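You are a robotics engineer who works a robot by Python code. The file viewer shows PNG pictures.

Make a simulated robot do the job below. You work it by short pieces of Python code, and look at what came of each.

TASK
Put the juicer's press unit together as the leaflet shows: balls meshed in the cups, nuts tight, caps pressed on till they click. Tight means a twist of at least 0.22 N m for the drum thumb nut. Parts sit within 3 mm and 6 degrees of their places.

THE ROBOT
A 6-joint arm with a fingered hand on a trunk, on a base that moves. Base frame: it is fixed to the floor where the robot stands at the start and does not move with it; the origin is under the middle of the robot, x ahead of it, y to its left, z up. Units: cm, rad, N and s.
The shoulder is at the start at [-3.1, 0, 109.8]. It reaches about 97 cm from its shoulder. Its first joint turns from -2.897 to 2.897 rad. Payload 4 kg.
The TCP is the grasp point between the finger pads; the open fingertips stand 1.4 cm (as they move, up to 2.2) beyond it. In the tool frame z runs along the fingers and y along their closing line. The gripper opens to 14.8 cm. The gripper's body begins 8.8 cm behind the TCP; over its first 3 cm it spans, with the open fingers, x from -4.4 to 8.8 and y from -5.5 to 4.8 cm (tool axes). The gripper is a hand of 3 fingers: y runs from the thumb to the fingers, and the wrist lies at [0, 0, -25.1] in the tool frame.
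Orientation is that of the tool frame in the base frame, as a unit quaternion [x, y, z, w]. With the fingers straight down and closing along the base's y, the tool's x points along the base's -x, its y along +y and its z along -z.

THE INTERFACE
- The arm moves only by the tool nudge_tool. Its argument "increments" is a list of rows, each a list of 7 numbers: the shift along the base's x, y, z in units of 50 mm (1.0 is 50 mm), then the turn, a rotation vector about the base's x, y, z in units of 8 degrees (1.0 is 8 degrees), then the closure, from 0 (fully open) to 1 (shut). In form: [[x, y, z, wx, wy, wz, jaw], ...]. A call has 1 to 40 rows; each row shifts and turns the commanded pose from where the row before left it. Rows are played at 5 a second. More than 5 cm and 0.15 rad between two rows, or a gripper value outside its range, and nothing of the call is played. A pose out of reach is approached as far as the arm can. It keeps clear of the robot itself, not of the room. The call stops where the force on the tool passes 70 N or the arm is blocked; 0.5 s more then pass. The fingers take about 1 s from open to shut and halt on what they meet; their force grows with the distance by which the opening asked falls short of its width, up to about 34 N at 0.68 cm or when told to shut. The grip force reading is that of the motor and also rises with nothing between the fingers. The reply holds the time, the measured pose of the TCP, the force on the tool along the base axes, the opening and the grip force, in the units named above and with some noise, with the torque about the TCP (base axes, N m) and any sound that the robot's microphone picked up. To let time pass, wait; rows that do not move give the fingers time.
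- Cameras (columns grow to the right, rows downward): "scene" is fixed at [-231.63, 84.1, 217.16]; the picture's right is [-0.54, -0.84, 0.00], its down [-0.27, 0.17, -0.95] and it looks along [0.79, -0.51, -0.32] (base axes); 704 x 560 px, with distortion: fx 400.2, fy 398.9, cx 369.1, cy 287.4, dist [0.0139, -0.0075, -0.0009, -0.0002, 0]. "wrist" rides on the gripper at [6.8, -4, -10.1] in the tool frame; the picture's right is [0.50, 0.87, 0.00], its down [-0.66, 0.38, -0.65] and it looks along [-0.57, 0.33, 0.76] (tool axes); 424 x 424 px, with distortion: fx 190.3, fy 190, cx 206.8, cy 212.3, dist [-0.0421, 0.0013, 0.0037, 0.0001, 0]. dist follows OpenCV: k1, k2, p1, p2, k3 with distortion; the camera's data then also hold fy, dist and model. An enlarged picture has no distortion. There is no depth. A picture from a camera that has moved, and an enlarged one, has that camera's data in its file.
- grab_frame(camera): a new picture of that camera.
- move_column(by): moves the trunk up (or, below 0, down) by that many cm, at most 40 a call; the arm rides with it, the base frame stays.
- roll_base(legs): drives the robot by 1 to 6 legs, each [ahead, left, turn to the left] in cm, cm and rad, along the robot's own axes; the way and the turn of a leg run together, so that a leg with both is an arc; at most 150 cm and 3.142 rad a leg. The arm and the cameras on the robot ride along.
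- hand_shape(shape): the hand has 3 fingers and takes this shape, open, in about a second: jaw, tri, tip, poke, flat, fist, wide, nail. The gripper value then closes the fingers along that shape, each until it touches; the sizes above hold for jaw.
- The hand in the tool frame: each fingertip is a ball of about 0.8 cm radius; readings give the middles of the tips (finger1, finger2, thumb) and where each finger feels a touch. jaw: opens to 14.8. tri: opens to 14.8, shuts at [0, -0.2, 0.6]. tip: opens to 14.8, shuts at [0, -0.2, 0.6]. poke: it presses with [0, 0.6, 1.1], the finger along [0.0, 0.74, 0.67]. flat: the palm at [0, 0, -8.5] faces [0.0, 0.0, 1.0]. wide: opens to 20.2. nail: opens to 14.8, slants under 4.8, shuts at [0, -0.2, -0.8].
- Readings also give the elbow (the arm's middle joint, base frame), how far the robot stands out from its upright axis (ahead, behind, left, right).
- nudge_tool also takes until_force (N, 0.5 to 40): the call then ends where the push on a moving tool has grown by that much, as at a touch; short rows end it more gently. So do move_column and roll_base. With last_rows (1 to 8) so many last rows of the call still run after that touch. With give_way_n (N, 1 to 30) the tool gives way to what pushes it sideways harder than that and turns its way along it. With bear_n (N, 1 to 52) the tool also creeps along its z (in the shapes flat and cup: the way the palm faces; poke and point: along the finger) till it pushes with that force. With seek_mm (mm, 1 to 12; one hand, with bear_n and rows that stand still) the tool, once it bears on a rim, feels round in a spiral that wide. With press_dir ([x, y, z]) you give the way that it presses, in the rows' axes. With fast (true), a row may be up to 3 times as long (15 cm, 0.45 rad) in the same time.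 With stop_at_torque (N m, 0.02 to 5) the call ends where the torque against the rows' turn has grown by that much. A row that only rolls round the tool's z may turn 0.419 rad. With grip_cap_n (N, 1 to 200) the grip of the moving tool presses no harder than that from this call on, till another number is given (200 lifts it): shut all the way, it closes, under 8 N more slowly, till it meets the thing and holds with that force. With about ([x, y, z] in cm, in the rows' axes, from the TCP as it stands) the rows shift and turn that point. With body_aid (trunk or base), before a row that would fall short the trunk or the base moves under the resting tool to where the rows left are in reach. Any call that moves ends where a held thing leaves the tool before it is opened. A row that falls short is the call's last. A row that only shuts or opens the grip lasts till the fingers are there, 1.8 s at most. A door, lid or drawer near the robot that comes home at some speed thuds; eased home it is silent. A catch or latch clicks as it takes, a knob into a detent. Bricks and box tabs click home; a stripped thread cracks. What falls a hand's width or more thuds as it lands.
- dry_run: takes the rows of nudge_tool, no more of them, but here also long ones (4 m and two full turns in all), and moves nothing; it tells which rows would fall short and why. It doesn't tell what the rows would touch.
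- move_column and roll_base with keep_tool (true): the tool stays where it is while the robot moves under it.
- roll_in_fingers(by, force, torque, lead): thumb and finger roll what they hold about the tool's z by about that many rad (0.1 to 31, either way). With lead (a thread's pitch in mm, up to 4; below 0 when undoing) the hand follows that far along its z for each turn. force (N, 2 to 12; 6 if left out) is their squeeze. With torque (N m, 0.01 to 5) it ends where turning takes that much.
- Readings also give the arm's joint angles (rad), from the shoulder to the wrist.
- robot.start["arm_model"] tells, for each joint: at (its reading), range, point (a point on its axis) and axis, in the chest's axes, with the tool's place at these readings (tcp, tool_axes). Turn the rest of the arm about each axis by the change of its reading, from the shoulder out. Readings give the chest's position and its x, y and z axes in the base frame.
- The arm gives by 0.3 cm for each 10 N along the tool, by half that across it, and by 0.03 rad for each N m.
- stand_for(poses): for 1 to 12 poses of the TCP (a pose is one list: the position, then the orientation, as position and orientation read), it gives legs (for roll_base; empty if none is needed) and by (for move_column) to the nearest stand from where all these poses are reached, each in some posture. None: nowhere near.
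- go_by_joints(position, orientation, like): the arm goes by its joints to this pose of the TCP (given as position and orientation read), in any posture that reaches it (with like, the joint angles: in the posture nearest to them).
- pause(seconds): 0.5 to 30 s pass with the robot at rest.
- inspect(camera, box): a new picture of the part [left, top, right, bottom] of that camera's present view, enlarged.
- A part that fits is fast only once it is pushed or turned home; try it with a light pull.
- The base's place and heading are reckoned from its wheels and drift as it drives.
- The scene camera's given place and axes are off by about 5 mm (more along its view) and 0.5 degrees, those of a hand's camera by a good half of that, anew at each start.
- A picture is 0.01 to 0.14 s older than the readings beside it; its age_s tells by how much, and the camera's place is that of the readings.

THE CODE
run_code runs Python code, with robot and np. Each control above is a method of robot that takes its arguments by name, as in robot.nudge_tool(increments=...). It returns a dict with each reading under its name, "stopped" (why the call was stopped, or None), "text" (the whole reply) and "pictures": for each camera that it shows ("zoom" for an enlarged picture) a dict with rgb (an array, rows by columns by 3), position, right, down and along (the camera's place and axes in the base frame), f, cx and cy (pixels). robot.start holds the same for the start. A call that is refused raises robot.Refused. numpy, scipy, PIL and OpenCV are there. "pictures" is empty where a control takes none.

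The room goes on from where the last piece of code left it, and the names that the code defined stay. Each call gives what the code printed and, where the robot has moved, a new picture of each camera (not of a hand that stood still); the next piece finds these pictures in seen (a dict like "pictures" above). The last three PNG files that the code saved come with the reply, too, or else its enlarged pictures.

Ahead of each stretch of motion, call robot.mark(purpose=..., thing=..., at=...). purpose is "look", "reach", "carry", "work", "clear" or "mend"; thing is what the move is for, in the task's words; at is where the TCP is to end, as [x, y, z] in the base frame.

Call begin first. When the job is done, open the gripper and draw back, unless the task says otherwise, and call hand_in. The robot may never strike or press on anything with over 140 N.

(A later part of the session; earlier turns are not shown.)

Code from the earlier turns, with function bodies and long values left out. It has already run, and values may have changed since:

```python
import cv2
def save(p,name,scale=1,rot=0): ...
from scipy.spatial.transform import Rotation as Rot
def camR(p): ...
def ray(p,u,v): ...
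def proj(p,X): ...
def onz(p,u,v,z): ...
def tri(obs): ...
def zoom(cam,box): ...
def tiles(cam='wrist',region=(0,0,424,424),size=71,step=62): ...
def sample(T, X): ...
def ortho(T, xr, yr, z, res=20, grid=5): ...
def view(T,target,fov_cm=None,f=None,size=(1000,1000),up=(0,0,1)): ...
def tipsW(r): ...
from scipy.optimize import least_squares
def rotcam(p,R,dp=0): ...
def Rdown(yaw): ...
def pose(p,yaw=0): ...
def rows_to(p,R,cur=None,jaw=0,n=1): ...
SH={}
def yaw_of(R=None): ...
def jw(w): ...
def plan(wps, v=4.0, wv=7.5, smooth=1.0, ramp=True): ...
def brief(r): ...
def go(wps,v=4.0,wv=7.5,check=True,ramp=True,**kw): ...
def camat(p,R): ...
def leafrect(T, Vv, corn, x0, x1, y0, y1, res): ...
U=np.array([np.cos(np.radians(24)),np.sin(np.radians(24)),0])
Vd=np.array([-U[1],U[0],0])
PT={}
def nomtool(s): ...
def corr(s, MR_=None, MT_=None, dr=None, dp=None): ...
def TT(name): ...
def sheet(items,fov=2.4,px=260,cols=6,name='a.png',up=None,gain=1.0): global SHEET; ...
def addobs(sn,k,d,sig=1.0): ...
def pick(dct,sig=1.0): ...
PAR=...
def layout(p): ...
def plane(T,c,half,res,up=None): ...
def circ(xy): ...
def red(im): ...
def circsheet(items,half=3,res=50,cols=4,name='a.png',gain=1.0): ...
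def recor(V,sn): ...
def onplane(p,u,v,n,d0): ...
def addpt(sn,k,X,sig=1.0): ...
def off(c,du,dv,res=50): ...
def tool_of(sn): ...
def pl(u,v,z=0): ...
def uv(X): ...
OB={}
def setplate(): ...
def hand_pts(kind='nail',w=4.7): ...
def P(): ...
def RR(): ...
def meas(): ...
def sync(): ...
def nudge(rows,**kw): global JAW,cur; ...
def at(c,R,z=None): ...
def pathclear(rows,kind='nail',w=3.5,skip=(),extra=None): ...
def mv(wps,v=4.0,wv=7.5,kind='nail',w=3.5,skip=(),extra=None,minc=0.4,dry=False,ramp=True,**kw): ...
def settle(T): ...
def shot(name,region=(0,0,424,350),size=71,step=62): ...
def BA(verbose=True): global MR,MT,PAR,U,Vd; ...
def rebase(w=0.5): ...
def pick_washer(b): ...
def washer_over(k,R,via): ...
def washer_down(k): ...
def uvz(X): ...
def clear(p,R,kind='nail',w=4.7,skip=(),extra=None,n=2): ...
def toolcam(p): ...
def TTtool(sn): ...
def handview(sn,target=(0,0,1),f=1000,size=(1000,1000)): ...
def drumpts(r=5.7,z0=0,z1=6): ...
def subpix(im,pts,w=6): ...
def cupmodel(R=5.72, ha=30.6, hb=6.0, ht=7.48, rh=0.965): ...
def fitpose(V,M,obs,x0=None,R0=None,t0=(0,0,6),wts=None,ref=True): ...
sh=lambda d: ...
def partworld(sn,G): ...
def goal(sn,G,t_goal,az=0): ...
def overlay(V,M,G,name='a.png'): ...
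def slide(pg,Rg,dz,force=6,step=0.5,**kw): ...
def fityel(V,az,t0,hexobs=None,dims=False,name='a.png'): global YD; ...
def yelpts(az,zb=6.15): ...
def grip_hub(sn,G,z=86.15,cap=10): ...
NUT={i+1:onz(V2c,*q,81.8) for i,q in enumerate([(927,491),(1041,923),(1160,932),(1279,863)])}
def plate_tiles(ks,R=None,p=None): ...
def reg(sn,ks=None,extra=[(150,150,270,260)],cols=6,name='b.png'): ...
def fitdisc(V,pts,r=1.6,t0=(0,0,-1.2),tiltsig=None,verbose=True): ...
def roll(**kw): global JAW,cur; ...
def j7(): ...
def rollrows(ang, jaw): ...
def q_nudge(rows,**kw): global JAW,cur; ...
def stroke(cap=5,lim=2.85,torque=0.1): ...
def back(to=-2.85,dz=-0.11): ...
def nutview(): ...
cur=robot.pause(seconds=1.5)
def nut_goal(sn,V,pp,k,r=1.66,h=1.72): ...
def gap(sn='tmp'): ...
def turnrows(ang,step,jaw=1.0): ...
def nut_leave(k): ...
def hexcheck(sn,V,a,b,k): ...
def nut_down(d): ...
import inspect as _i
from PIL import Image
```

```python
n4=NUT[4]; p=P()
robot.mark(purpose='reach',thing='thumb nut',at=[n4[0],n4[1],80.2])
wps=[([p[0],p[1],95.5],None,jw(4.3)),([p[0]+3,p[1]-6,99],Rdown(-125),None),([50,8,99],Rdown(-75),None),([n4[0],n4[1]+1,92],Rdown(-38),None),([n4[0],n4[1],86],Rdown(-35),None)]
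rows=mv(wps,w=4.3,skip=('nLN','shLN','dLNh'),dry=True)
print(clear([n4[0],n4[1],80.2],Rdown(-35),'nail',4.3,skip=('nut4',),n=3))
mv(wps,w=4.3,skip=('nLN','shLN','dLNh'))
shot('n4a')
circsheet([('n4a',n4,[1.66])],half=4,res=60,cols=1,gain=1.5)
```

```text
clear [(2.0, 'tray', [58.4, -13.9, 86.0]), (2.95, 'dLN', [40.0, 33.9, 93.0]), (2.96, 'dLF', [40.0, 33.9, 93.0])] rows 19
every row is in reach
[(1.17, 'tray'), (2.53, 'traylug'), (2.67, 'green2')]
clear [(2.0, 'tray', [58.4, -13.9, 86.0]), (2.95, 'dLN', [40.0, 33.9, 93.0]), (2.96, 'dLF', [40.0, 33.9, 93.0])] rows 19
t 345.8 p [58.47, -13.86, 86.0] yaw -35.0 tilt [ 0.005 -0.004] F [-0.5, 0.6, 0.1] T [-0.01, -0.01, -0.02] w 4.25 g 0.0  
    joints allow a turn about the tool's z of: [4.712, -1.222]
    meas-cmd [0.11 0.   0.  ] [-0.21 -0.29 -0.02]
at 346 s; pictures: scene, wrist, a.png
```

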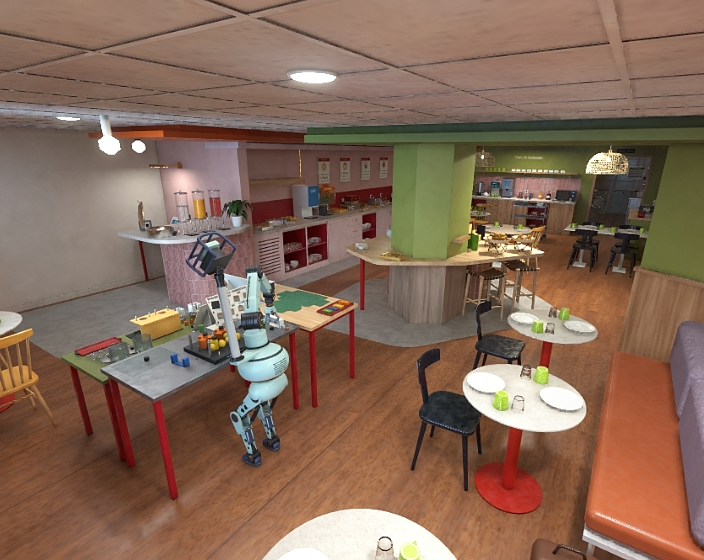

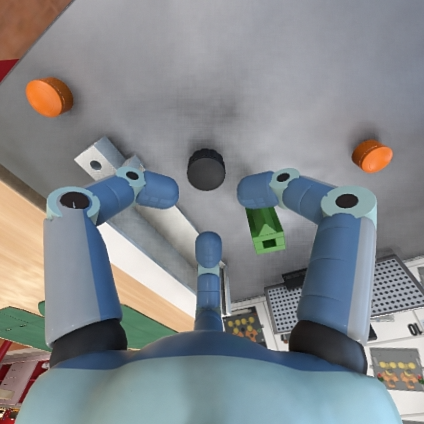

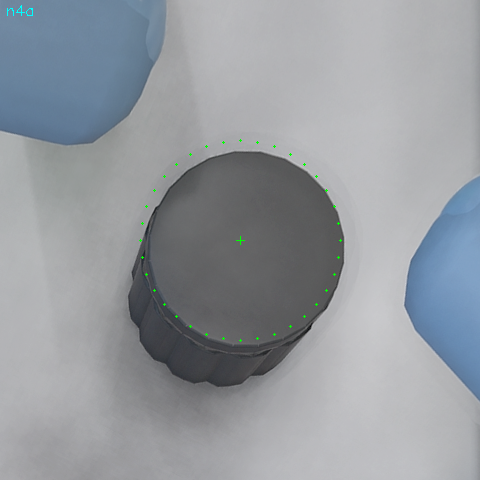

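```python
n4=NUT[4]-0.13*U-0.09*Vd; p0,M0=tool_of('n4a'); print(p0,P())
off=(P()-p0); off[2]=0
g=np.array([n4[0],n4[1],80.2])+off*0.5
mv([(g,None,None)],v=2.2,w=4.3,skip=('nut4','plate'),until_force=6)
nudge([[0,0,0,0,0,0,1.0]],grip_cap_n=6)
print(cur['fingertips'],cur['touch'])
del OB['nut4']
```

```text
[ 58.24633121 -13.82159025  85.9949812 ] [ 58.35694048 -13.86136714  86.        ]
clear [(1.04, 'tray', [58.3, -14.0, 80.2]), (2.41, 'traylug', [58.3, -14.0, 80.2]), (2.73, 'green2', [58.3, -13.9, 83.9])] rows 4
t 348.5 p [58.36, -13.97, 80.19] yaw -35.3 tilt [ 0.006 -0.006] F [-0.2, 0.3, -0.5] T [-0.06, 0.01, 0.0] w 4.25 g 0.1  
    joints allow a turn about the tool's z of: [4.712, -1.222]
    meas-cmd [ 0.03  0.05 -0.01] [-0.36 -0.37 -0.28]
t 349.8 p [58.33, -13.96, 80.18] yaw -35.3 tilt [ 0.006 -0.006] F [-0.5, -0.4, 0.6] T [0.0, 0.01, -0.04] w 3.04 g 4.5  
    mean force: [-0.13, 0.09, 0.22]
    touch: [[1.24, 0.84, -0.72], [-1.49, 0.81, -0.92], [0.01, -1.74, -0.9]]
    joints allow a turn about the tool's z of: [4.712, -1.222]
    meas-cmd [ 0.    0.06 -0.02] [-0.36 -0.37 -0.28]
[[1.87, 0.99, -0.8], [-2.03, 1.11, -0.95], [-0.04, -2.37, -0.92]] [[1.24, 0.84, -0.72], [-1.49, 0.81, -0.92], [0.01, -1.74, -0.9]]
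at 350 s; pictures: scene, wrist
```

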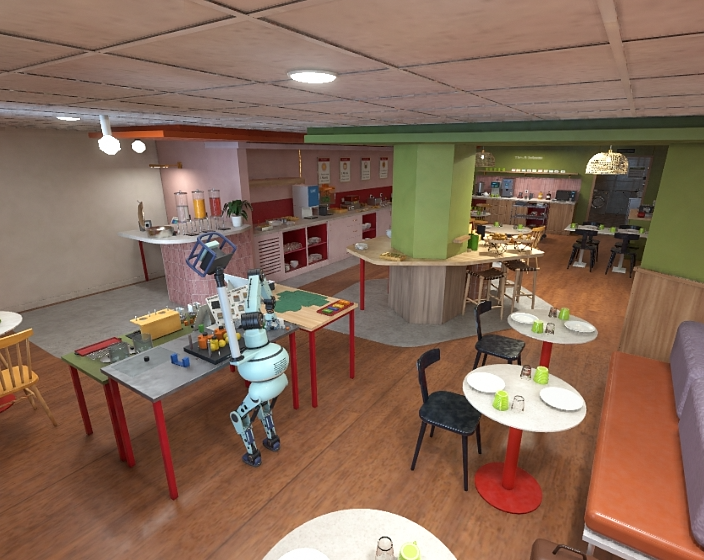

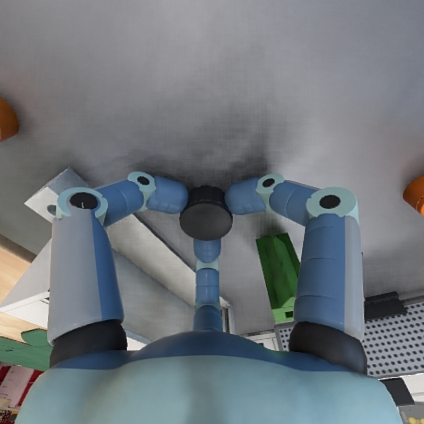

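```python
shot('n4b')
s=PT['shRN']; p=P()
robot.mark(purpose='carry',thing='thumb nut',at=[s[0],s[1],92.2])
wps=[([p[0],p[1],84],None,None),([p[0]-1.5,p[1]+2.5,90],Rdown(-22),None),([52.5,2,96.5],Rdown(18),None),([47,17,96.5],Rdown(66),None),([s[0],s[1],95],Rdown(80),None),([s[0],s[1],93.6],Rdown(80),None)]
mv(wps,v=2.3,w=3.2,skip=('plate','shRN'),extra=np.array([[0,0,-0.8,1.7]]),minc=0.3)
reg('n4c')
V=handview('n4c',(0,0,-0.8),f=2000,size=(800,900)); save(V['rgb'],'a.png')
```

```text
clear [(1.0, 'dRNh', [45.4, 21.4, 93.6]), (1.11, 'tray', [58.3, -14.0, 80.8]), (2.45, 'green2', [58.1, -13.7, 84.6])] rows 23
t 354.9 p [45.59, 21.31, 93.61] yaw 80.1 tilt [0.002 0.01 ] F [0.3, 0.0, -0.3] T [-0.02, -0.02, 0.0] w 3.0 g 4.2  
    touch: [[1.4, 0.64, -0.81], [-1.47, 0.66, -0.94], [0.01, -1.83, -0.87]]
    joints allow a turn about the tool's z of: [5.76, -0.175]
    meas-cmd [ 0.2  -0.08  0.01] [ 0.56 -0.13  0.1 ]
at 355 s; pictures: scene, wrist, b.png, a.png
```

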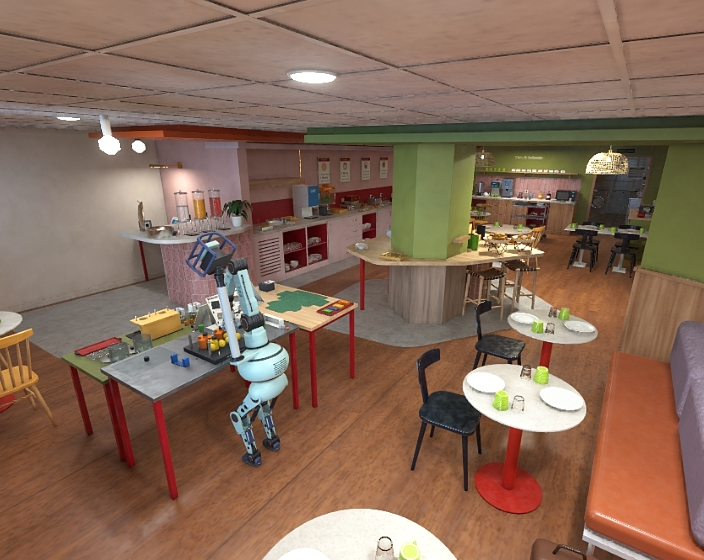

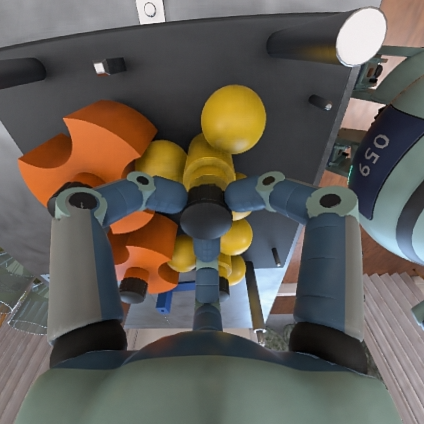

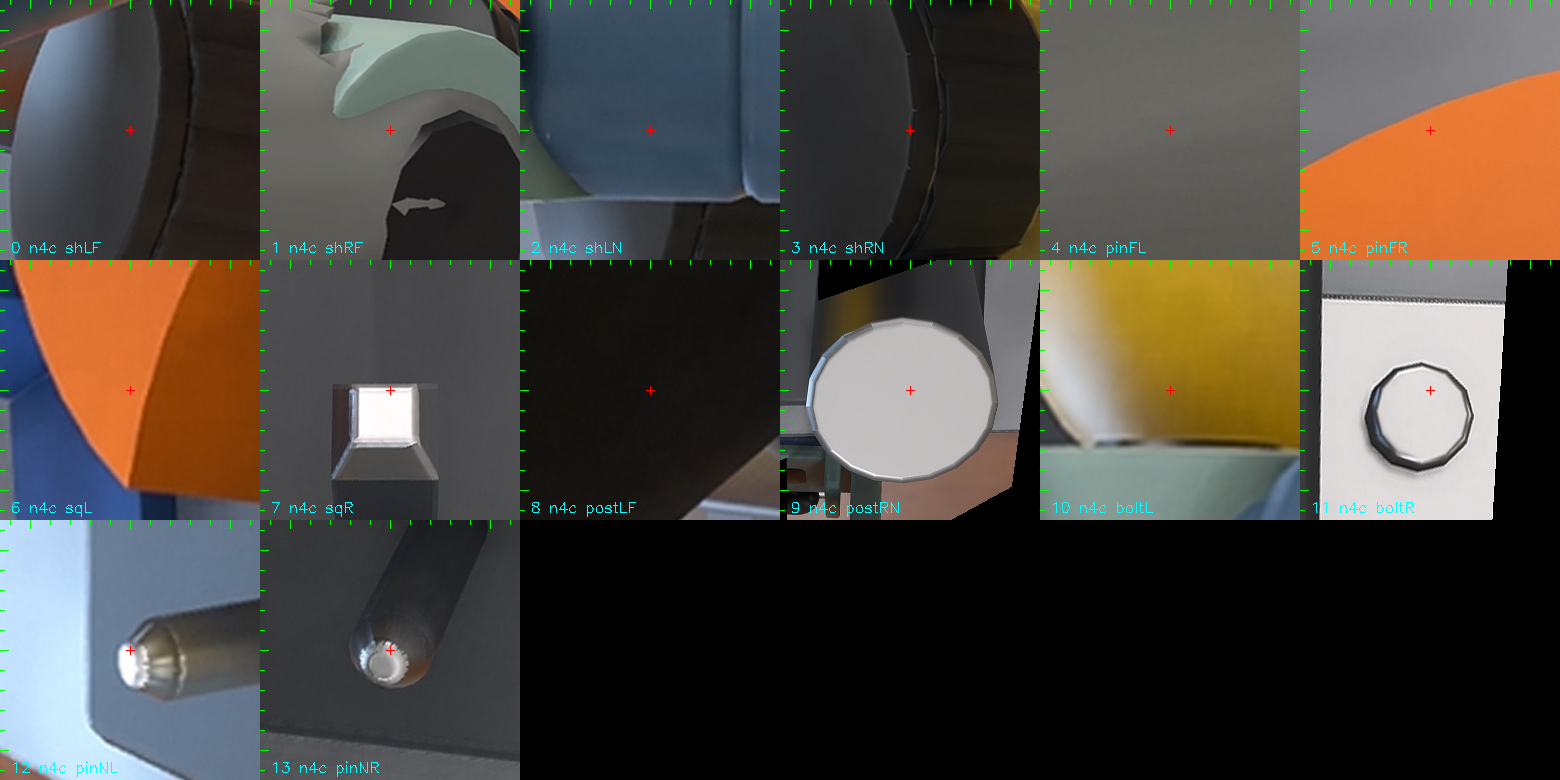

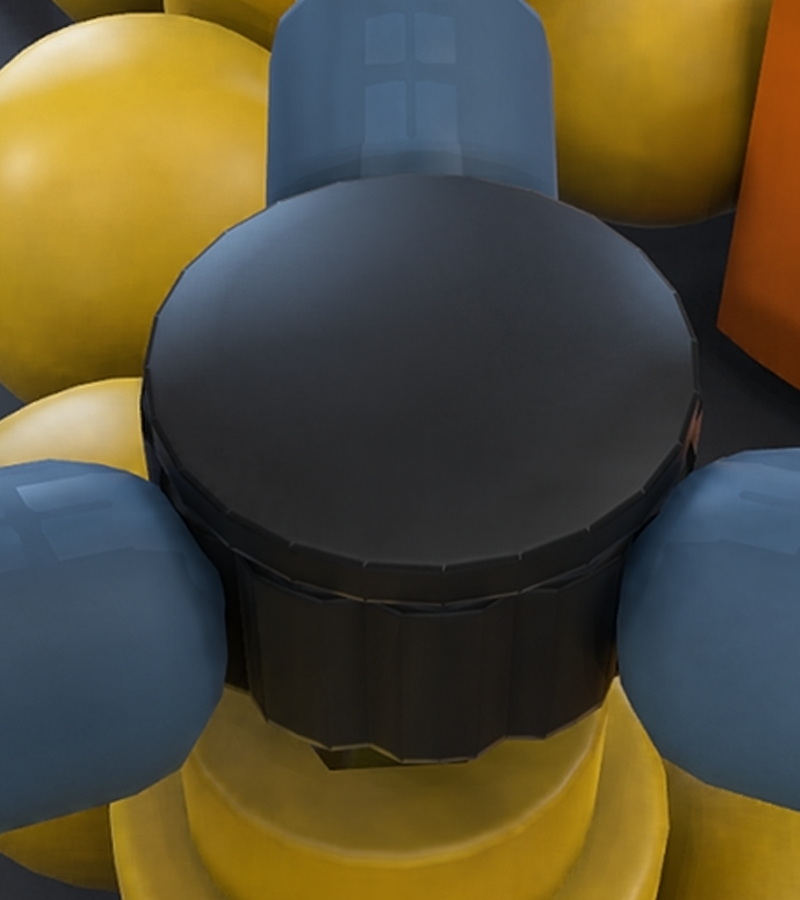

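```python
pick({7:(386,413),9:(903,401),11:(1421,413),12:(130,666),13:(384,663)})
BA(False)
pp=[(339,179),(275,201),(221,233),(180,275),(157,316),(149,366),(157,421),(186,467),(231,512),(293,545),(366,561),(444,568),(522,555),(589,527),(642,490),(679,444),(696,393),(695,341),(678,291),(640,248),(592,213),(527,188),(463,176),(397,174)]
d,dt=nut_goal('n4c',V,pp,'shRN'); print(d,dt)
hexcheck('n4c',V,(331,770),(470,762),'shRN')
```

```text
MR deg [ 0.27 -0.05  0.31] [0.03 0.03 0.08] MT [ 0.323 -0.091 -0.097] [0.024 0.023 0.06 ] rms 0.018 worst [(0.046, ('s0', 'sqR')), (0.056, ('s0', 'pinFL')), (0.071, ('s0', 'postRF'))]
x0,y0,th 47.344 29.661 23.49 [0.025 0.024 0.001]
tilt [0.3 0.5] [0.2 0.2] c [-0.235 -0.024 -1.485] [0.012 0.007 0.015] res [ 2.2  1.   0.8 -0.1 -0.1 -1.4  0.1 -1.2  1.   1.4 -1.4  1.1  0.4 -0.9
 -0.4 -0.1 -0.8 -0.5  2.   0.5  1.2 -1.1 -2.2 -1.7]
bottom [45.57 21.47 93.29] axis [-0.4  0. ] tool [45.5  21.25 93.52] stud [45.38 21.38 92.92]
[-0.19003691 -0.08435517 -0.36481884] [-0.11895535  0.12940471 -0.59761932]
side 0.977 hub centre - stud [0.011 0.037]
at 355 s; pictures: none, as the robot has not moved
```

```python
nut_down(d)
print(P(),meas()[0],j7())
Image.fromarray(np.hstack([gap()])).save('g.png')
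```

```text
t 357.6 p [45.28, 21.31, 92.33] yaw 80.1 tilt [0.002 0.01 ] F [0.0, -0.3, 1.2] T [0.0, -0.03, 0.0] w 3.09 g 6.3 STOP stopped in row 10: the force on the tool changed by as much as was asked; the commanded pose now lies on the row's line, as far along as the tool got
    touch: [[1.37, 0.72, -0.93], [-1.5, 0.7, -0.91], [0.02, -1.83, -0.91]]
    joints allow a turn about the tool's z of: [5.76, -0.175]
    stopped in row 10: the force on the tool changed by as much as was asked; the commanded pose now lies on the row's line, as far along as the tool got
[45.19913147 21.30114162 92.33      ] [45.28 21.31 92.33] -2.805
at 358 s; pictures: scene, wrist, g.png
```

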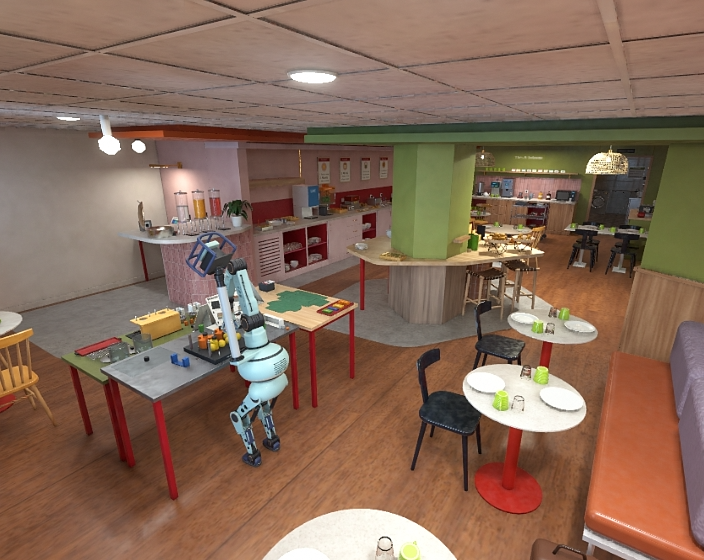

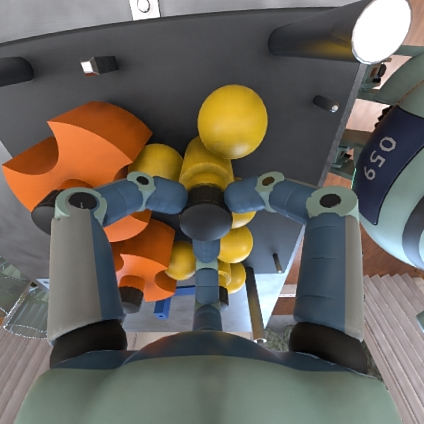

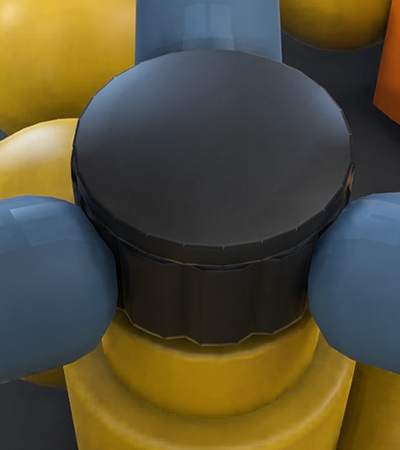

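```python
k='shRN'
robot.mark(purpose='work',thing='thumb nut',at=[PT[k][0],PT[k][1],92.0])
q_nudge([[0.12/5,0.15/5,-0.05/5,0,0,0,1.0]]+rollrows(2.85-j7(),1.0),grip_cap_n=6,stop_at_torque=0.12)
ims=[gap()]
if not cur['stopped']:
    back(dz=-0.05); stroke(cap=6,torque=0.12); ims.append(gap())
Image.fromarray(np.hstack(ims)).save('g.png')
```

```text
t 361.3 [45.29, 21.28, 92.27] j7 2.852 F [-1.4, -2.0, 0.7] T [0.0, -0.01, 0.02] w 2.95 g 3.9  []
t 365.6 [45.42, 21.61, 92.18] j7 -2.852 F [0.3, 0.0, -0.6] T [0.0, 0.04, 0.0] w 3.94 g 0.0  []
t 369.4 [45.37, 21.42, 92.09] j7 2.859 F [-1.6, -3.8, -0.6] T [0.04, -0.01, 0.03] w 3.1 g 5.9  []
at 369 s; pictures: scene, wrist, g.png
```

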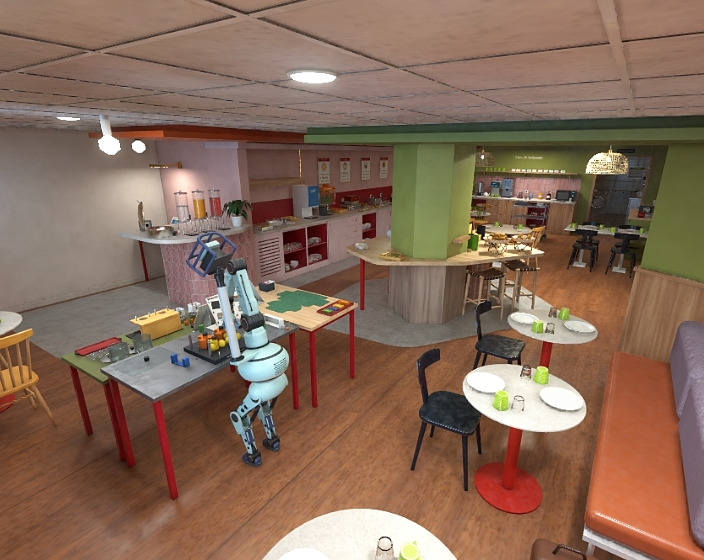

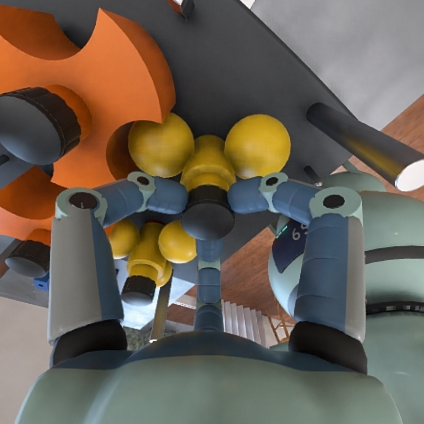

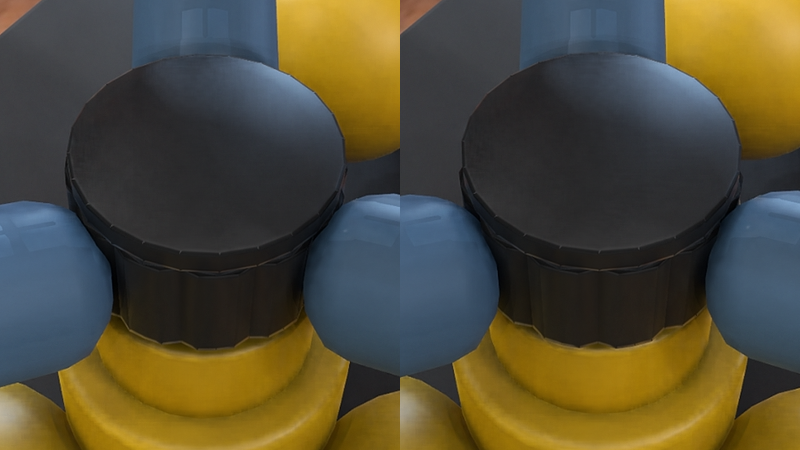

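```python
ims=[]
for i,dz in enumerate((-0.05,-0.08)):
    back(dz=dz)
    q_nudge([[0,(-0.08 if i==0 else 0)/5,0,0,0,0,1.0]]+rollrows(2.85-j7(),1.0),grip_cap_n=6,stop_at_torque=0.12); ims.append(gap())
    if cur['stopped']: break
if not cur['stopped']:
    back(dz=-0.05)
    q_nudge([[0,0,0,0,0,0,1.0]]+turnrows(5.2,0.26),grip_cap_n=7,stop_at_torque=0.1); ims.append(gap())
Image.fromarray(np.hstack(ims)).save('g.png')
```

```text
t 373.8 [45.42, 21.65, 91.96] j7 -2.848 F [0.1, 0.4, 0.4] T [0.0, -0.01, 0.02] w 3.89 g 0.0  []
t 377.9 [45.38, 21.35, 92.18] j7 2.841 F [-2.0, -1.1, -0.2] T [0.02, -0.06, 0.05] w 3.07 g 6.1  []
t 382.2 [45.51, 21.52, 92.02] j7 -2.836 F [-0.7, -0.1, -0.2] T [0.0, 0.05, 0.0] w 3.86 g 0.1  []
t 387.1 [45.47, 21.51, 92.0] j7 2.843 F [-0.7, 0.2, -0.4] T [0.01, -0.02, 0.0] w 2.99 g 4.2  []
t 391.4 [45.41, 21.54, 92.04] j7 -2.845 F [0.4, 0.0, -0.1] T [-0.02, -0.01, 0.01] w 3.78 g 0.1  []
t 395.3 [45.53, 21.44, 92.0] j7 0.365 F [0.1, 0.6, 0.2] T [-0.01, 0.08, 0.07] w 3.04 g 7.0 stopped in row 14: the torque grew by the amount asked; the commanded pose is now the measured one []
at 395 s; pictures: scene, wrist, g.png
```

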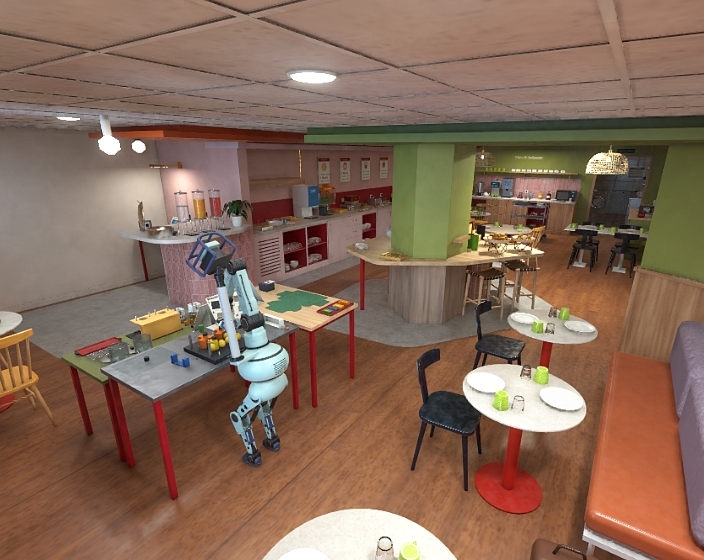

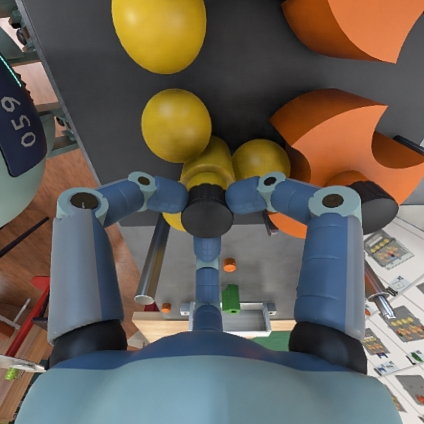

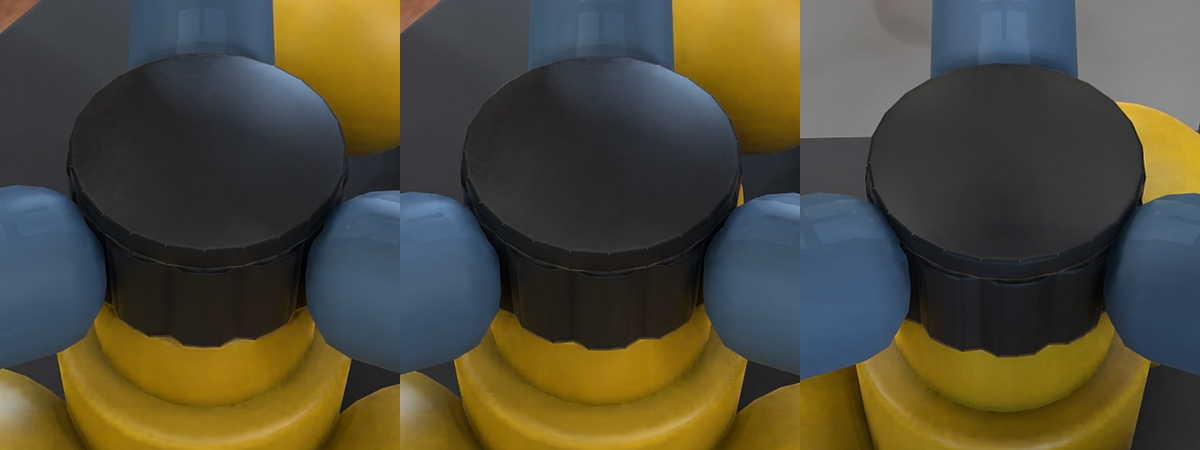

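```python
shot('n4d')
q_nudge([[0,0,0,0,0,0,1.0]]+turnrows(1.3,0.05),grip_cap_n=20,stop_at_torque=0.27)
print(cur['text'])
shot('n4e')
Image.fromarray(np.hstack([gap()])).save('g.png')
```

```text
t 401.9 [45.54, 21.4, 92.0] j7 0.939 F [1.1, 0.4, -0.5] T [0.01, 0.0, 0.3] w 2.85 g 20.4 stopped in row 14: the torque grew by the amount asked; the commanded pose is now the measured one []
time_s: 401.9
position: [45.54, 21.4, 92.0]
orientation: [0.915, 0.404, -0.007, 0.0]
contact_force: [1.1, 0.4, -0.5]
wrist_torque: [0.01, 0.0, 0.3]
grip_width: 2.85
grip_force: 20.4
shape: nail
fingertips: [[1.9, 0.99, -0.94], [-1.9, 1.09, -0.97], [0.02, -2.29, -0.91]]
touch: [[1.44, 0.74, -0.55], [-1.49, 0.54, -0.6], [0.15, -1.85, -0.6]]
joint angles: [0.175, 0.07, 0.0, 2.416, 0.045, 0.518, 0.939]
elbow: [26.11, 17.51, 145.63]
joints allow a turn about the tool's z of: [2.094, -3.84]
trunk travel left (down, up): [-25.0, 6.7]
robot x, y, heading: [17.83, 15.21, 0.41]
stands out: [35.6, 29.3, 34.9, 26.0]
chest position: [12.09, 12.52, 110.14]
chest axes: [[0.9051, 0.3963, -0.1542], [-0.4011, 0.916, 0.0], [0.1413, 0.0618, 0.988]]
stopped in row 14: the torque grew by the amount asked; the commanded pose is now the measured one
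at 402 s; pictures: scene, wrist, g.png
```

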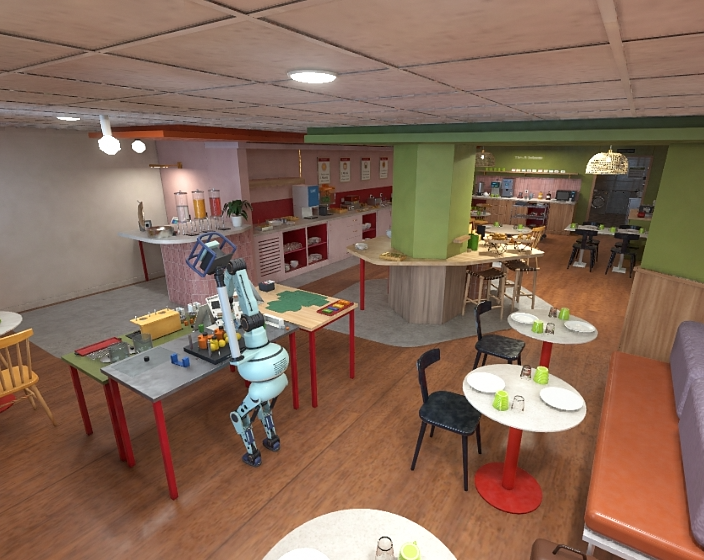

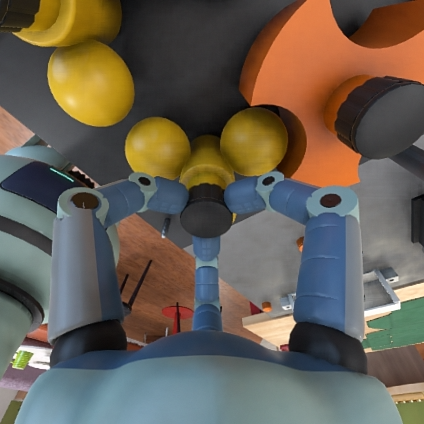

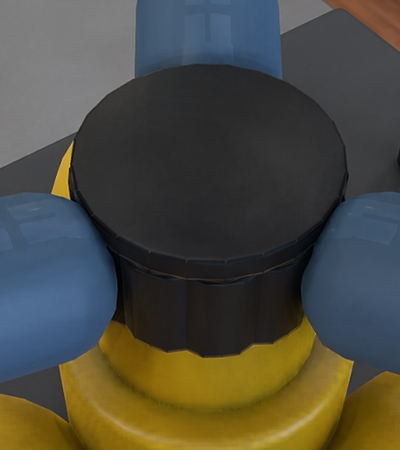

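```python
c=np.array([63.0,-9.1,83])
ims=[]
for sn in ['n4a','n4b','n4d','s20','s12','s5']:
    try:
        v=view(TT(sn),c,fov_cm=9,size=(520,520)); im=v['rgb'].copy(); cv2.putText(im,sn+' '+str(uvz(v['position']).round(0)),(5,15),0,.5,(255,0,0),1); ims.append(im)
    except Exception as e: print(sn,e)
while len(ims)%3: ims.append(np.zeros_like(ims[0]))
save(np.vstack([np.hstack(ims[i:i+3]) for i in range(0,len(ims),3)]),'a.png')
for s in SH: print(s,SH[s].get('stand'),uvz(SH[s]['pos']).round(0),round(yaw_of(Rot.from_quat(SH[s]['quat']))),len(SH[s]['T']),end=' | ')
```

```text
s0 0 [-21.  -3. 117.] 0 35 | s1 None [ -4.  17. 117.] 24 35 | s2 None [  3. -22. 115.] -28 42 | s3 None [  5. -26.  87.] -28 35 | s4 None [  5. -26.  81.] -70 13 | s5 1 [  4. -24.  94.] -70 35 | s6 1 [ -8. -26.  81.] -60 12 | s7 1 [-5.  7. 92.] -25 42 | s8 1 [ 5. -7. 92.] -60 42 | s9 1 [ 26. -11.  82.] -37 49 | s10 1 [ 5.  7. 92.] -40 42 | s11 1 [-13.  29.  89.] 16 42 | g1 1 [-13.  29.  86.] 15 22 | s12 1 [  5.  -7. 100.] -4 35 | s13 1 [ 5. -7. 98.] 3 24 | s14 1 [ 5. -7. 90.] 4 17 | s15 1 [-13.  46.  89.] -26 40 | g2 1 [-13.  45.  88.] -26 16 | s16 1 [  5.   7. 100.] 14 35 | s17 1 [ 2. 42. 89.] 26 42 | s18 1 [ -5.   7. 100.] 22 35 | s19 1 [27.  3. 89.] 16 42 | s20 1 [ -5.  -7. 100.] -36 35 | n1 1 [ 11. -27.  80.] 27 1 | n1g 1 [ 11. -27.  80.] 27 4 | n1h 1 [ 5. -7. 94.] 40 15 | n1p 1 [ 5. -7. 93.] 40 4 | n1q 1 [ 5. -7. 92.] 40 4 | n1r 1 [ 5. -7. 92.] -140 4 | n1s 1 [ 5. -7. 92.] 121 4 | n1t 1 [ 5. -7. 92.] 151 4 | n2h 1 [ 5.  7. 93.] 25 11 | n2p 1 [ 5.  7. 93.] 25 11 | n2q 1 [ 5.  7. 92.] 25 4 | tmp 1 [-5. -7. 92.] -132 4 | n3h 1 [-5.  7. 93.] 80 12 | n4a 1 [ -7. -44.  86.] -35 42 | n4b 1 [ -7. -44.  80.] -35 42 | n4c 1 [-5. -7. 94.] 80 18 | n4d 1 [-5. -7. 92.] -98 42 | n4e 1 [-5. -7. 92.] -132 42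 |
at 402 s; pictures: a.png
```

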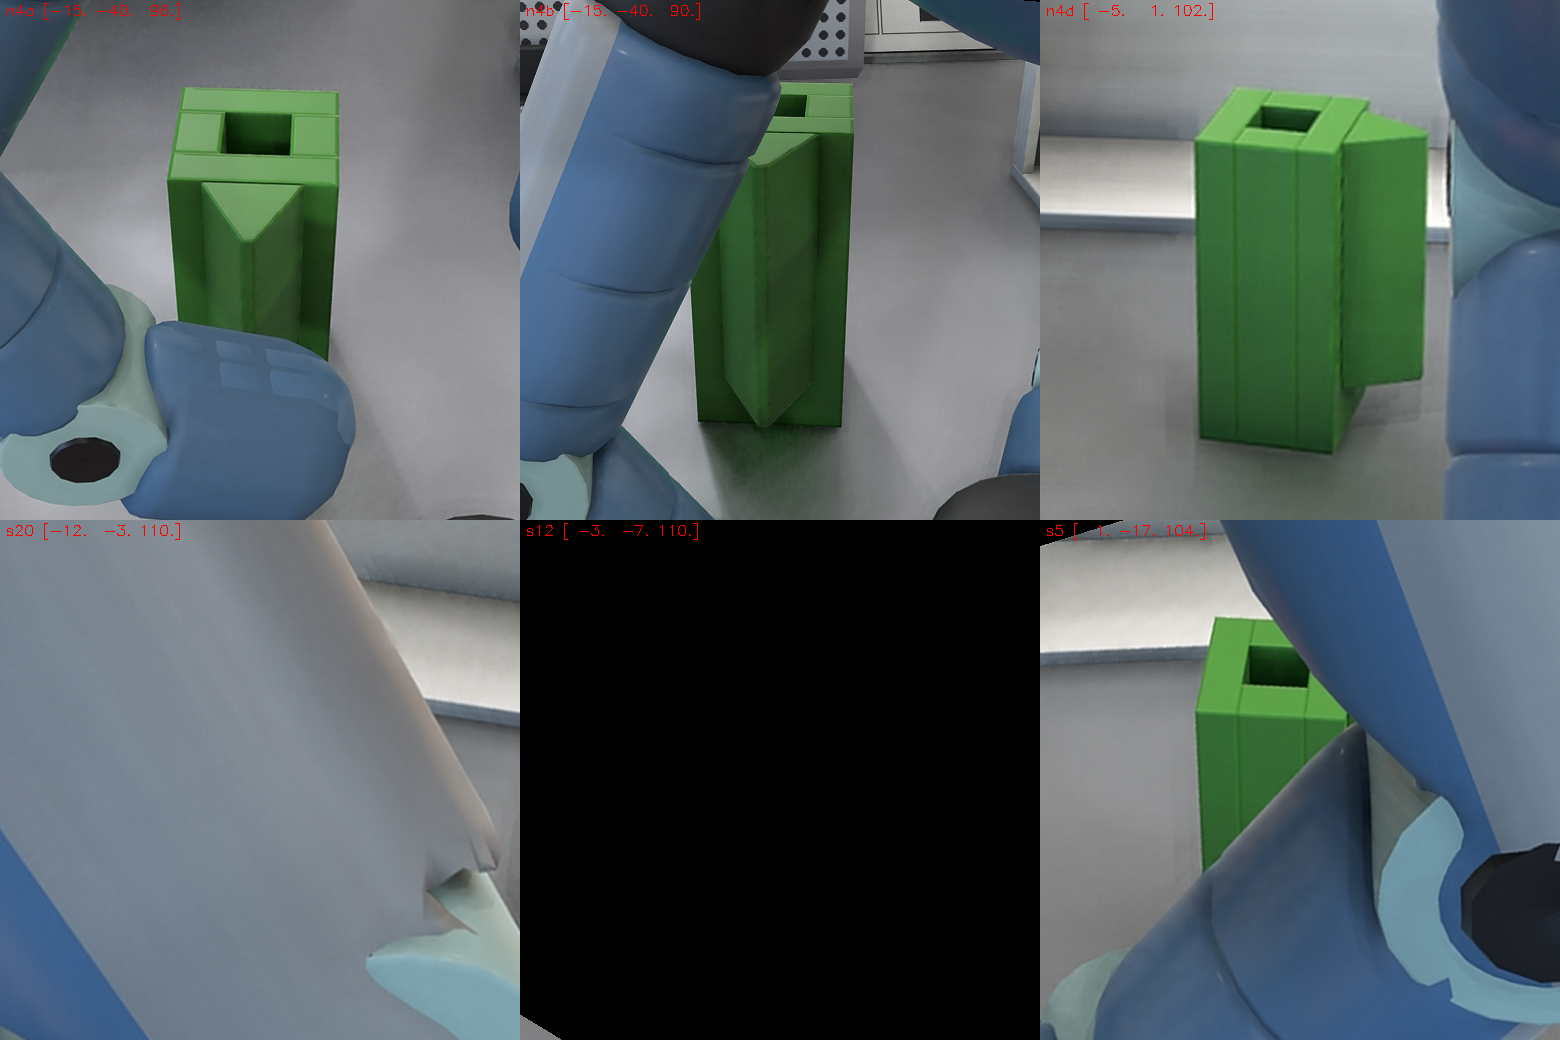

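```python
Va=view(TT('n4a'),c,fov_cm=9,size=(520,520));Vb=view(TT('n4b'),c,fov_cm=9,size=(520,520));Vc=view(TT('n4d'),c,fov_cm=9,size=(520,520))
# knife frame: x to fin, z up, origin bottom centre
def kmodel(a=1.25,h=5.5,ho=0.55,fl=2.7,fw=0.75,f0=0.5,f1=5.3):
    M={}
    for sx,nx in((1,'F'),(-1,'B')):
        for sy,ny in((1,'L'),(-1,'R')):
            M['t'+nx+ny]=[sx*a,sy*a,h];M['b'+nx+ny]=[sx*a,sy*a,0];M['h'+nx+ny]=[sx*ho,sy*ho,h]
    M['ft']=[fl,0,f1];M['fb']=[fl,0,f0];M['fL']=[a,fw,f1];M['fR']=[a,-fw,f1]
    return {k:np.array(v) for k,v in M.items()}
obs=[(Va,{'tFL':(339,185),'tFR':(168,180),'tBL':(339,92),'tBR':(185,87),'hBR':(226,113),'hBL':(291,114),'hFR':(222,154),'hFL':(291,156),'ft':(248,241),'fL':(303,185),'fR':(202,183)}),
(Vb,{'bFR':(178,421),'bFL':(322,427),'fb':(244,427),'tFL':(334,133),'tBL':(333,85),'ft':(238,166),'fL':(299,134)}),
(Vc,{'tBR':(155,142),'tFR':(300,152),'tBL':(197,88),'tFL':(329,99),'bBR':(159,438),'bFR':(293,452),'ft':(387,136),'fb':(383,378),'hBR':(207,127),'hFR':(266,132),'hFL':(281,110),'hBL':(224,105)})]
def ff(x):
    M=kmodel(*x[4:]); R=Rot.from_euler('z',x[3]); e=[]
    for V,o in obs:
        for k,q in o.items(): e+=list(proj(V,R.apply(M[k])+x[:3])-q)
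    return np.array(e)
s=least_squares(ff,[63.3,-9,80,PAR['th']+3.0,1.25,5.5,.55,2.7,.75,.5,5.3]); print(s.x.round(3),uvz(s.x[:3]),np.degrees(s.x[3]-PAR['th']),s.fun.round(0))
G2=s.x.copy()
```

```text
[63.215 -8.971 80.107  3.378  1.243  5.496  0.524  2.466  0.747  0.983
  5.505] [ -0.84 -41.76  80.11] 170.02836978504592 [-5. -0.  1. -1. -4. -4.  1. -4. -0. -3. -1. -2. -2. -3. -3. -3. -2. -4.
 -2. -2. -0. -4.  5.  4. -1.  5.  2.  3. -0.  8.  0.  4.  5.  5.  1.  6.
 -1. -3. -1.  1. -2.  0.  5.  2. -0. -6.  4. -2.  1. -3. -0. -2. -0.  1.
  1.  1.  2.  2. -0.  1.]
at 402 s; pictures: none, as the robot has not moved
```

```python
im,inv=plane(TT('n4c'),pl(-5.1,-6.81,87.8),9,45); 
im2,_=plane(TT('n4d'),pl(-5.1,-6.81,87.8),9,45)
save(np.hstack([im,im2]),'a.png')
for k in('dLN','dRN'):
    o=OB[k]; OB[k]=(o[0],o[1],2.6,90.2)
    for a in(0,120,240):
        X=np.array([o[0],o[1],0])+4.85*(np.cos(np.radians(a))*U+np.sin(np.radians(a))*Vd); OB[k+str(a)]=(X[0],X[1],2.2,89.9)
th=np.degrees(PAR['th'])
for k,sg in(('sqR',1),('sqL',-1)):
  for fa in(0,5,10,15,20,25,30,35):
    yaw=sg*fa+th-30
    print(k,fa,[ (z,clear([*PT[k][:2],z],Rdown(yaw),'nail',3.6,skip=(k,),n=2)) for z in(87.3,88.3)])
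```

```text
sqR 0 [(87.3, [(-0.34, 'postRF'), (-0.15, 'dRF')]), (88.3, [(-0.34, 'postRF'), (-0.0, 'dRF')])]
sqR 5 [(87.3, [(-0.1, 'postRF'), (0.28, 'dRF')]), (88.3, [(-0.1, 'postRF'), (0.37, 'dRF')])]
sqR 10 [(87.3, [(0.27, 'postRF'), (0.71, 'dRF')]), (88.3, [(0.27, 'postRF'), (0.74, 'dRF')])]
sqR 15 [(87.3, [(0.41, 'dRF'), (0.72, 'postRF')]), (88.3, [(0.48, 'dRF'), (0.72, 'postRF')])]
sqR 20 [(87.3, [(-0.02, 'dRF'), (1.21, 'postRF')]), (88.3, [(0.11, 'dRF'), (1.21, 'postRF')])]
sqR 25 [(87.3, [(-0.45, 'dRF'), (1.72, 'postRF')]), (88.3, [(-0.26, 'dRF'), (1.72, 'postRF')])]
sqR 30 [(87.3, [(-0.81, 'dRF'), (2.06, 'postRF')]), (88.3, [(-0.61, 'dRF'), (2.25, 'postRF')])]
sqR 35 [(87.3, [(-1.14, 'dRF'), (2.01, 'dRN240')]), (88.3, [(-0.93, 'dRF'), (2.31, 'nRF')])]
sqL 0 [(87.3, [(-0.34, 'postLF'), (-0.18, 'dLF')]), (88.3, [(-0.34, 'postLF'), (-0.03, 'dLF')])]
sqL 5 [(87.3, [(-0.1, 'postLF'), (0.25, 'dLF')]), (88.3, [(-0.1, 'postLF'), (0.34, 'dLF')])]
sqL 10 [(87.3, [(0.27, 'postLF'), (0.69, 'dLF')]), (88.3, [(0.27, 'postLF'), (0.72, 'dLF')])]
sqL 15 [(87.3, [(0.39, 'dLF'), (0.72, 'postLF')]), (88.3, [(0.46, 'dLF'), (0.72, 'postLF')])]
sqL 20 [(87.3, [(-0.05, 'dLF'), (1.21, 'postLF')]), (88.3, [(0.09, 'dLF'), (1.21, 'postLF')])]
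sqL 25 [(87.3, [(-0.47, 'dLF'), (1.72, 'postLF')]), (88.3, [(-0.28, 'dLF'), (1.72, 'postLF')])]
sqL 30 [(87.3, [(-0.83, 'dLF'), (2.09, 'dLN120')]), (88.3, [(-0.63, 'dLF'), (2.25, 'postLF')])]
sqL 35 [(87.3, [(-1.17, 'dLF'), (2.01, 'dLN120')]), (88.3, [(-0.94, 'dLF'), (2.32, 'nLF')])]
at 402 s; pictures: a.png
```

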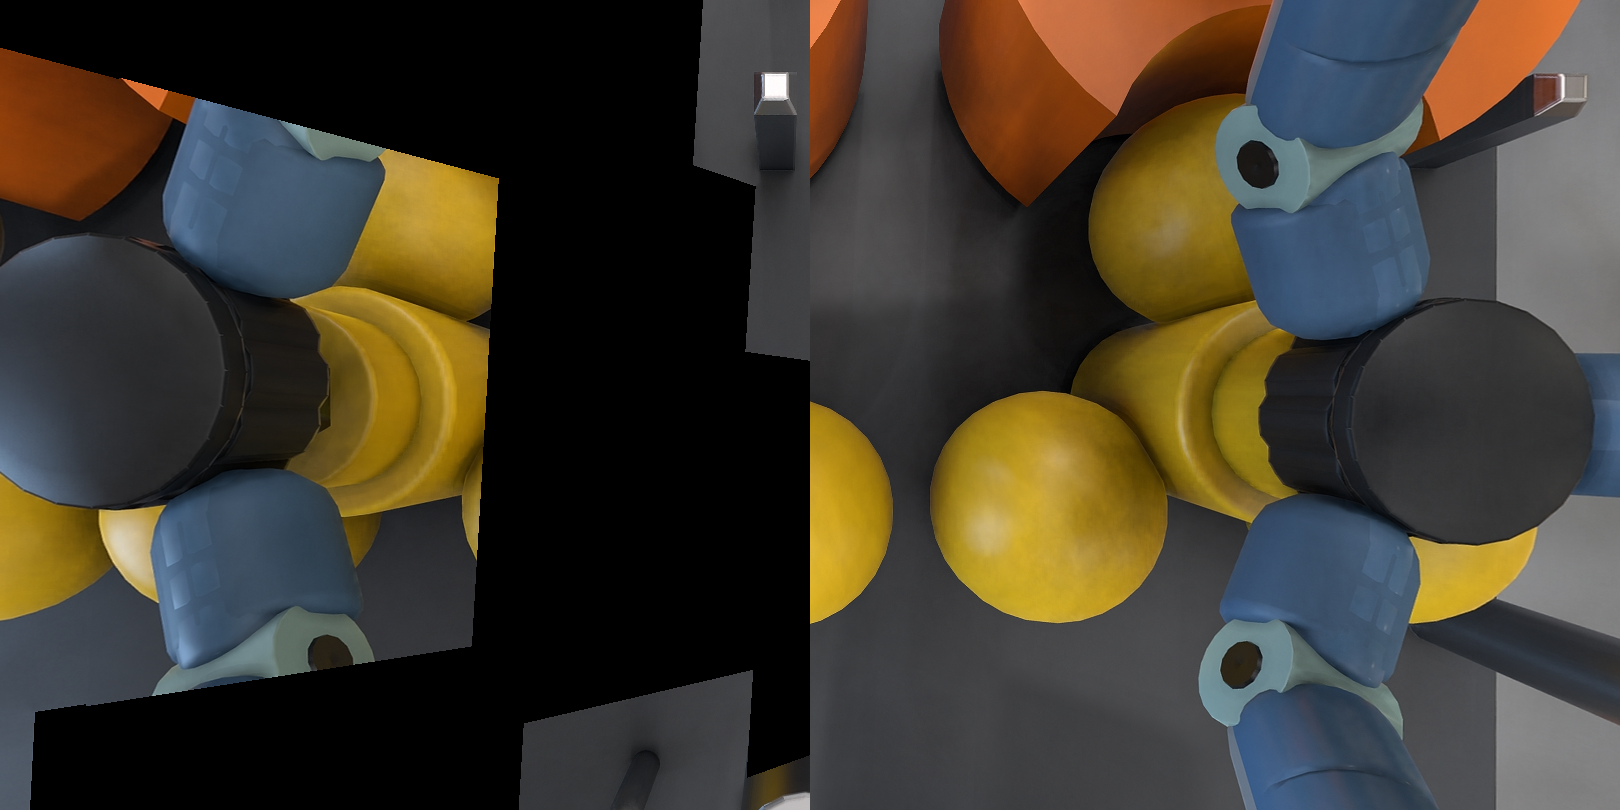

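```python
nut_leave('shRN')
KM=kmodel(1.25,5.5,0.525,2.47,0.75,1.0,5.5)
az=G2[3]; ca=az+np.pi/4
g=np.array([G2[0]+0.26*np.cos(ca),G2[1]+0.26*np.sin(ca),83.9]); yaw=np.degrees(ca)-30-360; print(g,yaw)
robot.mark(purpose='reach',thing='green knife',at=g.tolist())
p=P(); y0=yaw_of(RR())
wps=[([p[0],p[1],96],None,jw(4.3)),([p[0]+3.5,p[1]-3.5,98.5],Rdown(y0-3),jw(4.7)),([57,2,97],Rdown(yaw+4),None),([g[0],g[1],89],Rdown(yaw),None)]
print(clear(g,Rdown(yaw),'nail',4.7,skip=('green2','green2f'),n=3))
mv(wps,w=4.7,skip=('nRN','shRN','dRNh'))
shot('k2a')
V=view(TT('k2a'),[G2[0],G2[1],83.5],fov_cm=10,size=(800,800)); overlay(V,KM,(Rot.from_euler('z',az),np.array([G2[0],G2[1],80.05])))
```

```text
t 403.5 [45.45, 21.36, 91.97] j7 0.948 F [0.6, 0.7, 0.0] T [-0.03, -0.01, 0.0] w 4.27 g 0.1  []
[63.07894998 -9.19249981 83.9       ] -151.48177367947045
[(3.25, 'tray'), (5.31, 'cap1'), (5.83, 'traylug')]
clear [(2.7, 'dRN', [45.4, 21.4, 93.0]), (2.86, 'dRF', [45.4, 21.4, 93.0]), (2.97, 'dRN0', [45.4, 21.4, 93.0])] rows 12
t 406.3 p [63.21, -9.23, 88.96] yaw -151.3 tilt [-0.017  0.002] F [-1.0, 0.7, -0.9] T [-0.02, 0.02, 0.02] w 4.79 g 0.1  
    joints allow a turn about the tool's z of: [2.443, -3.491]
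    meas-cmd [ 0.13 -0.04 -0.04] [0.11 0.97 0.19]
at 406 s; pictures: scene, wrist, a.png
```

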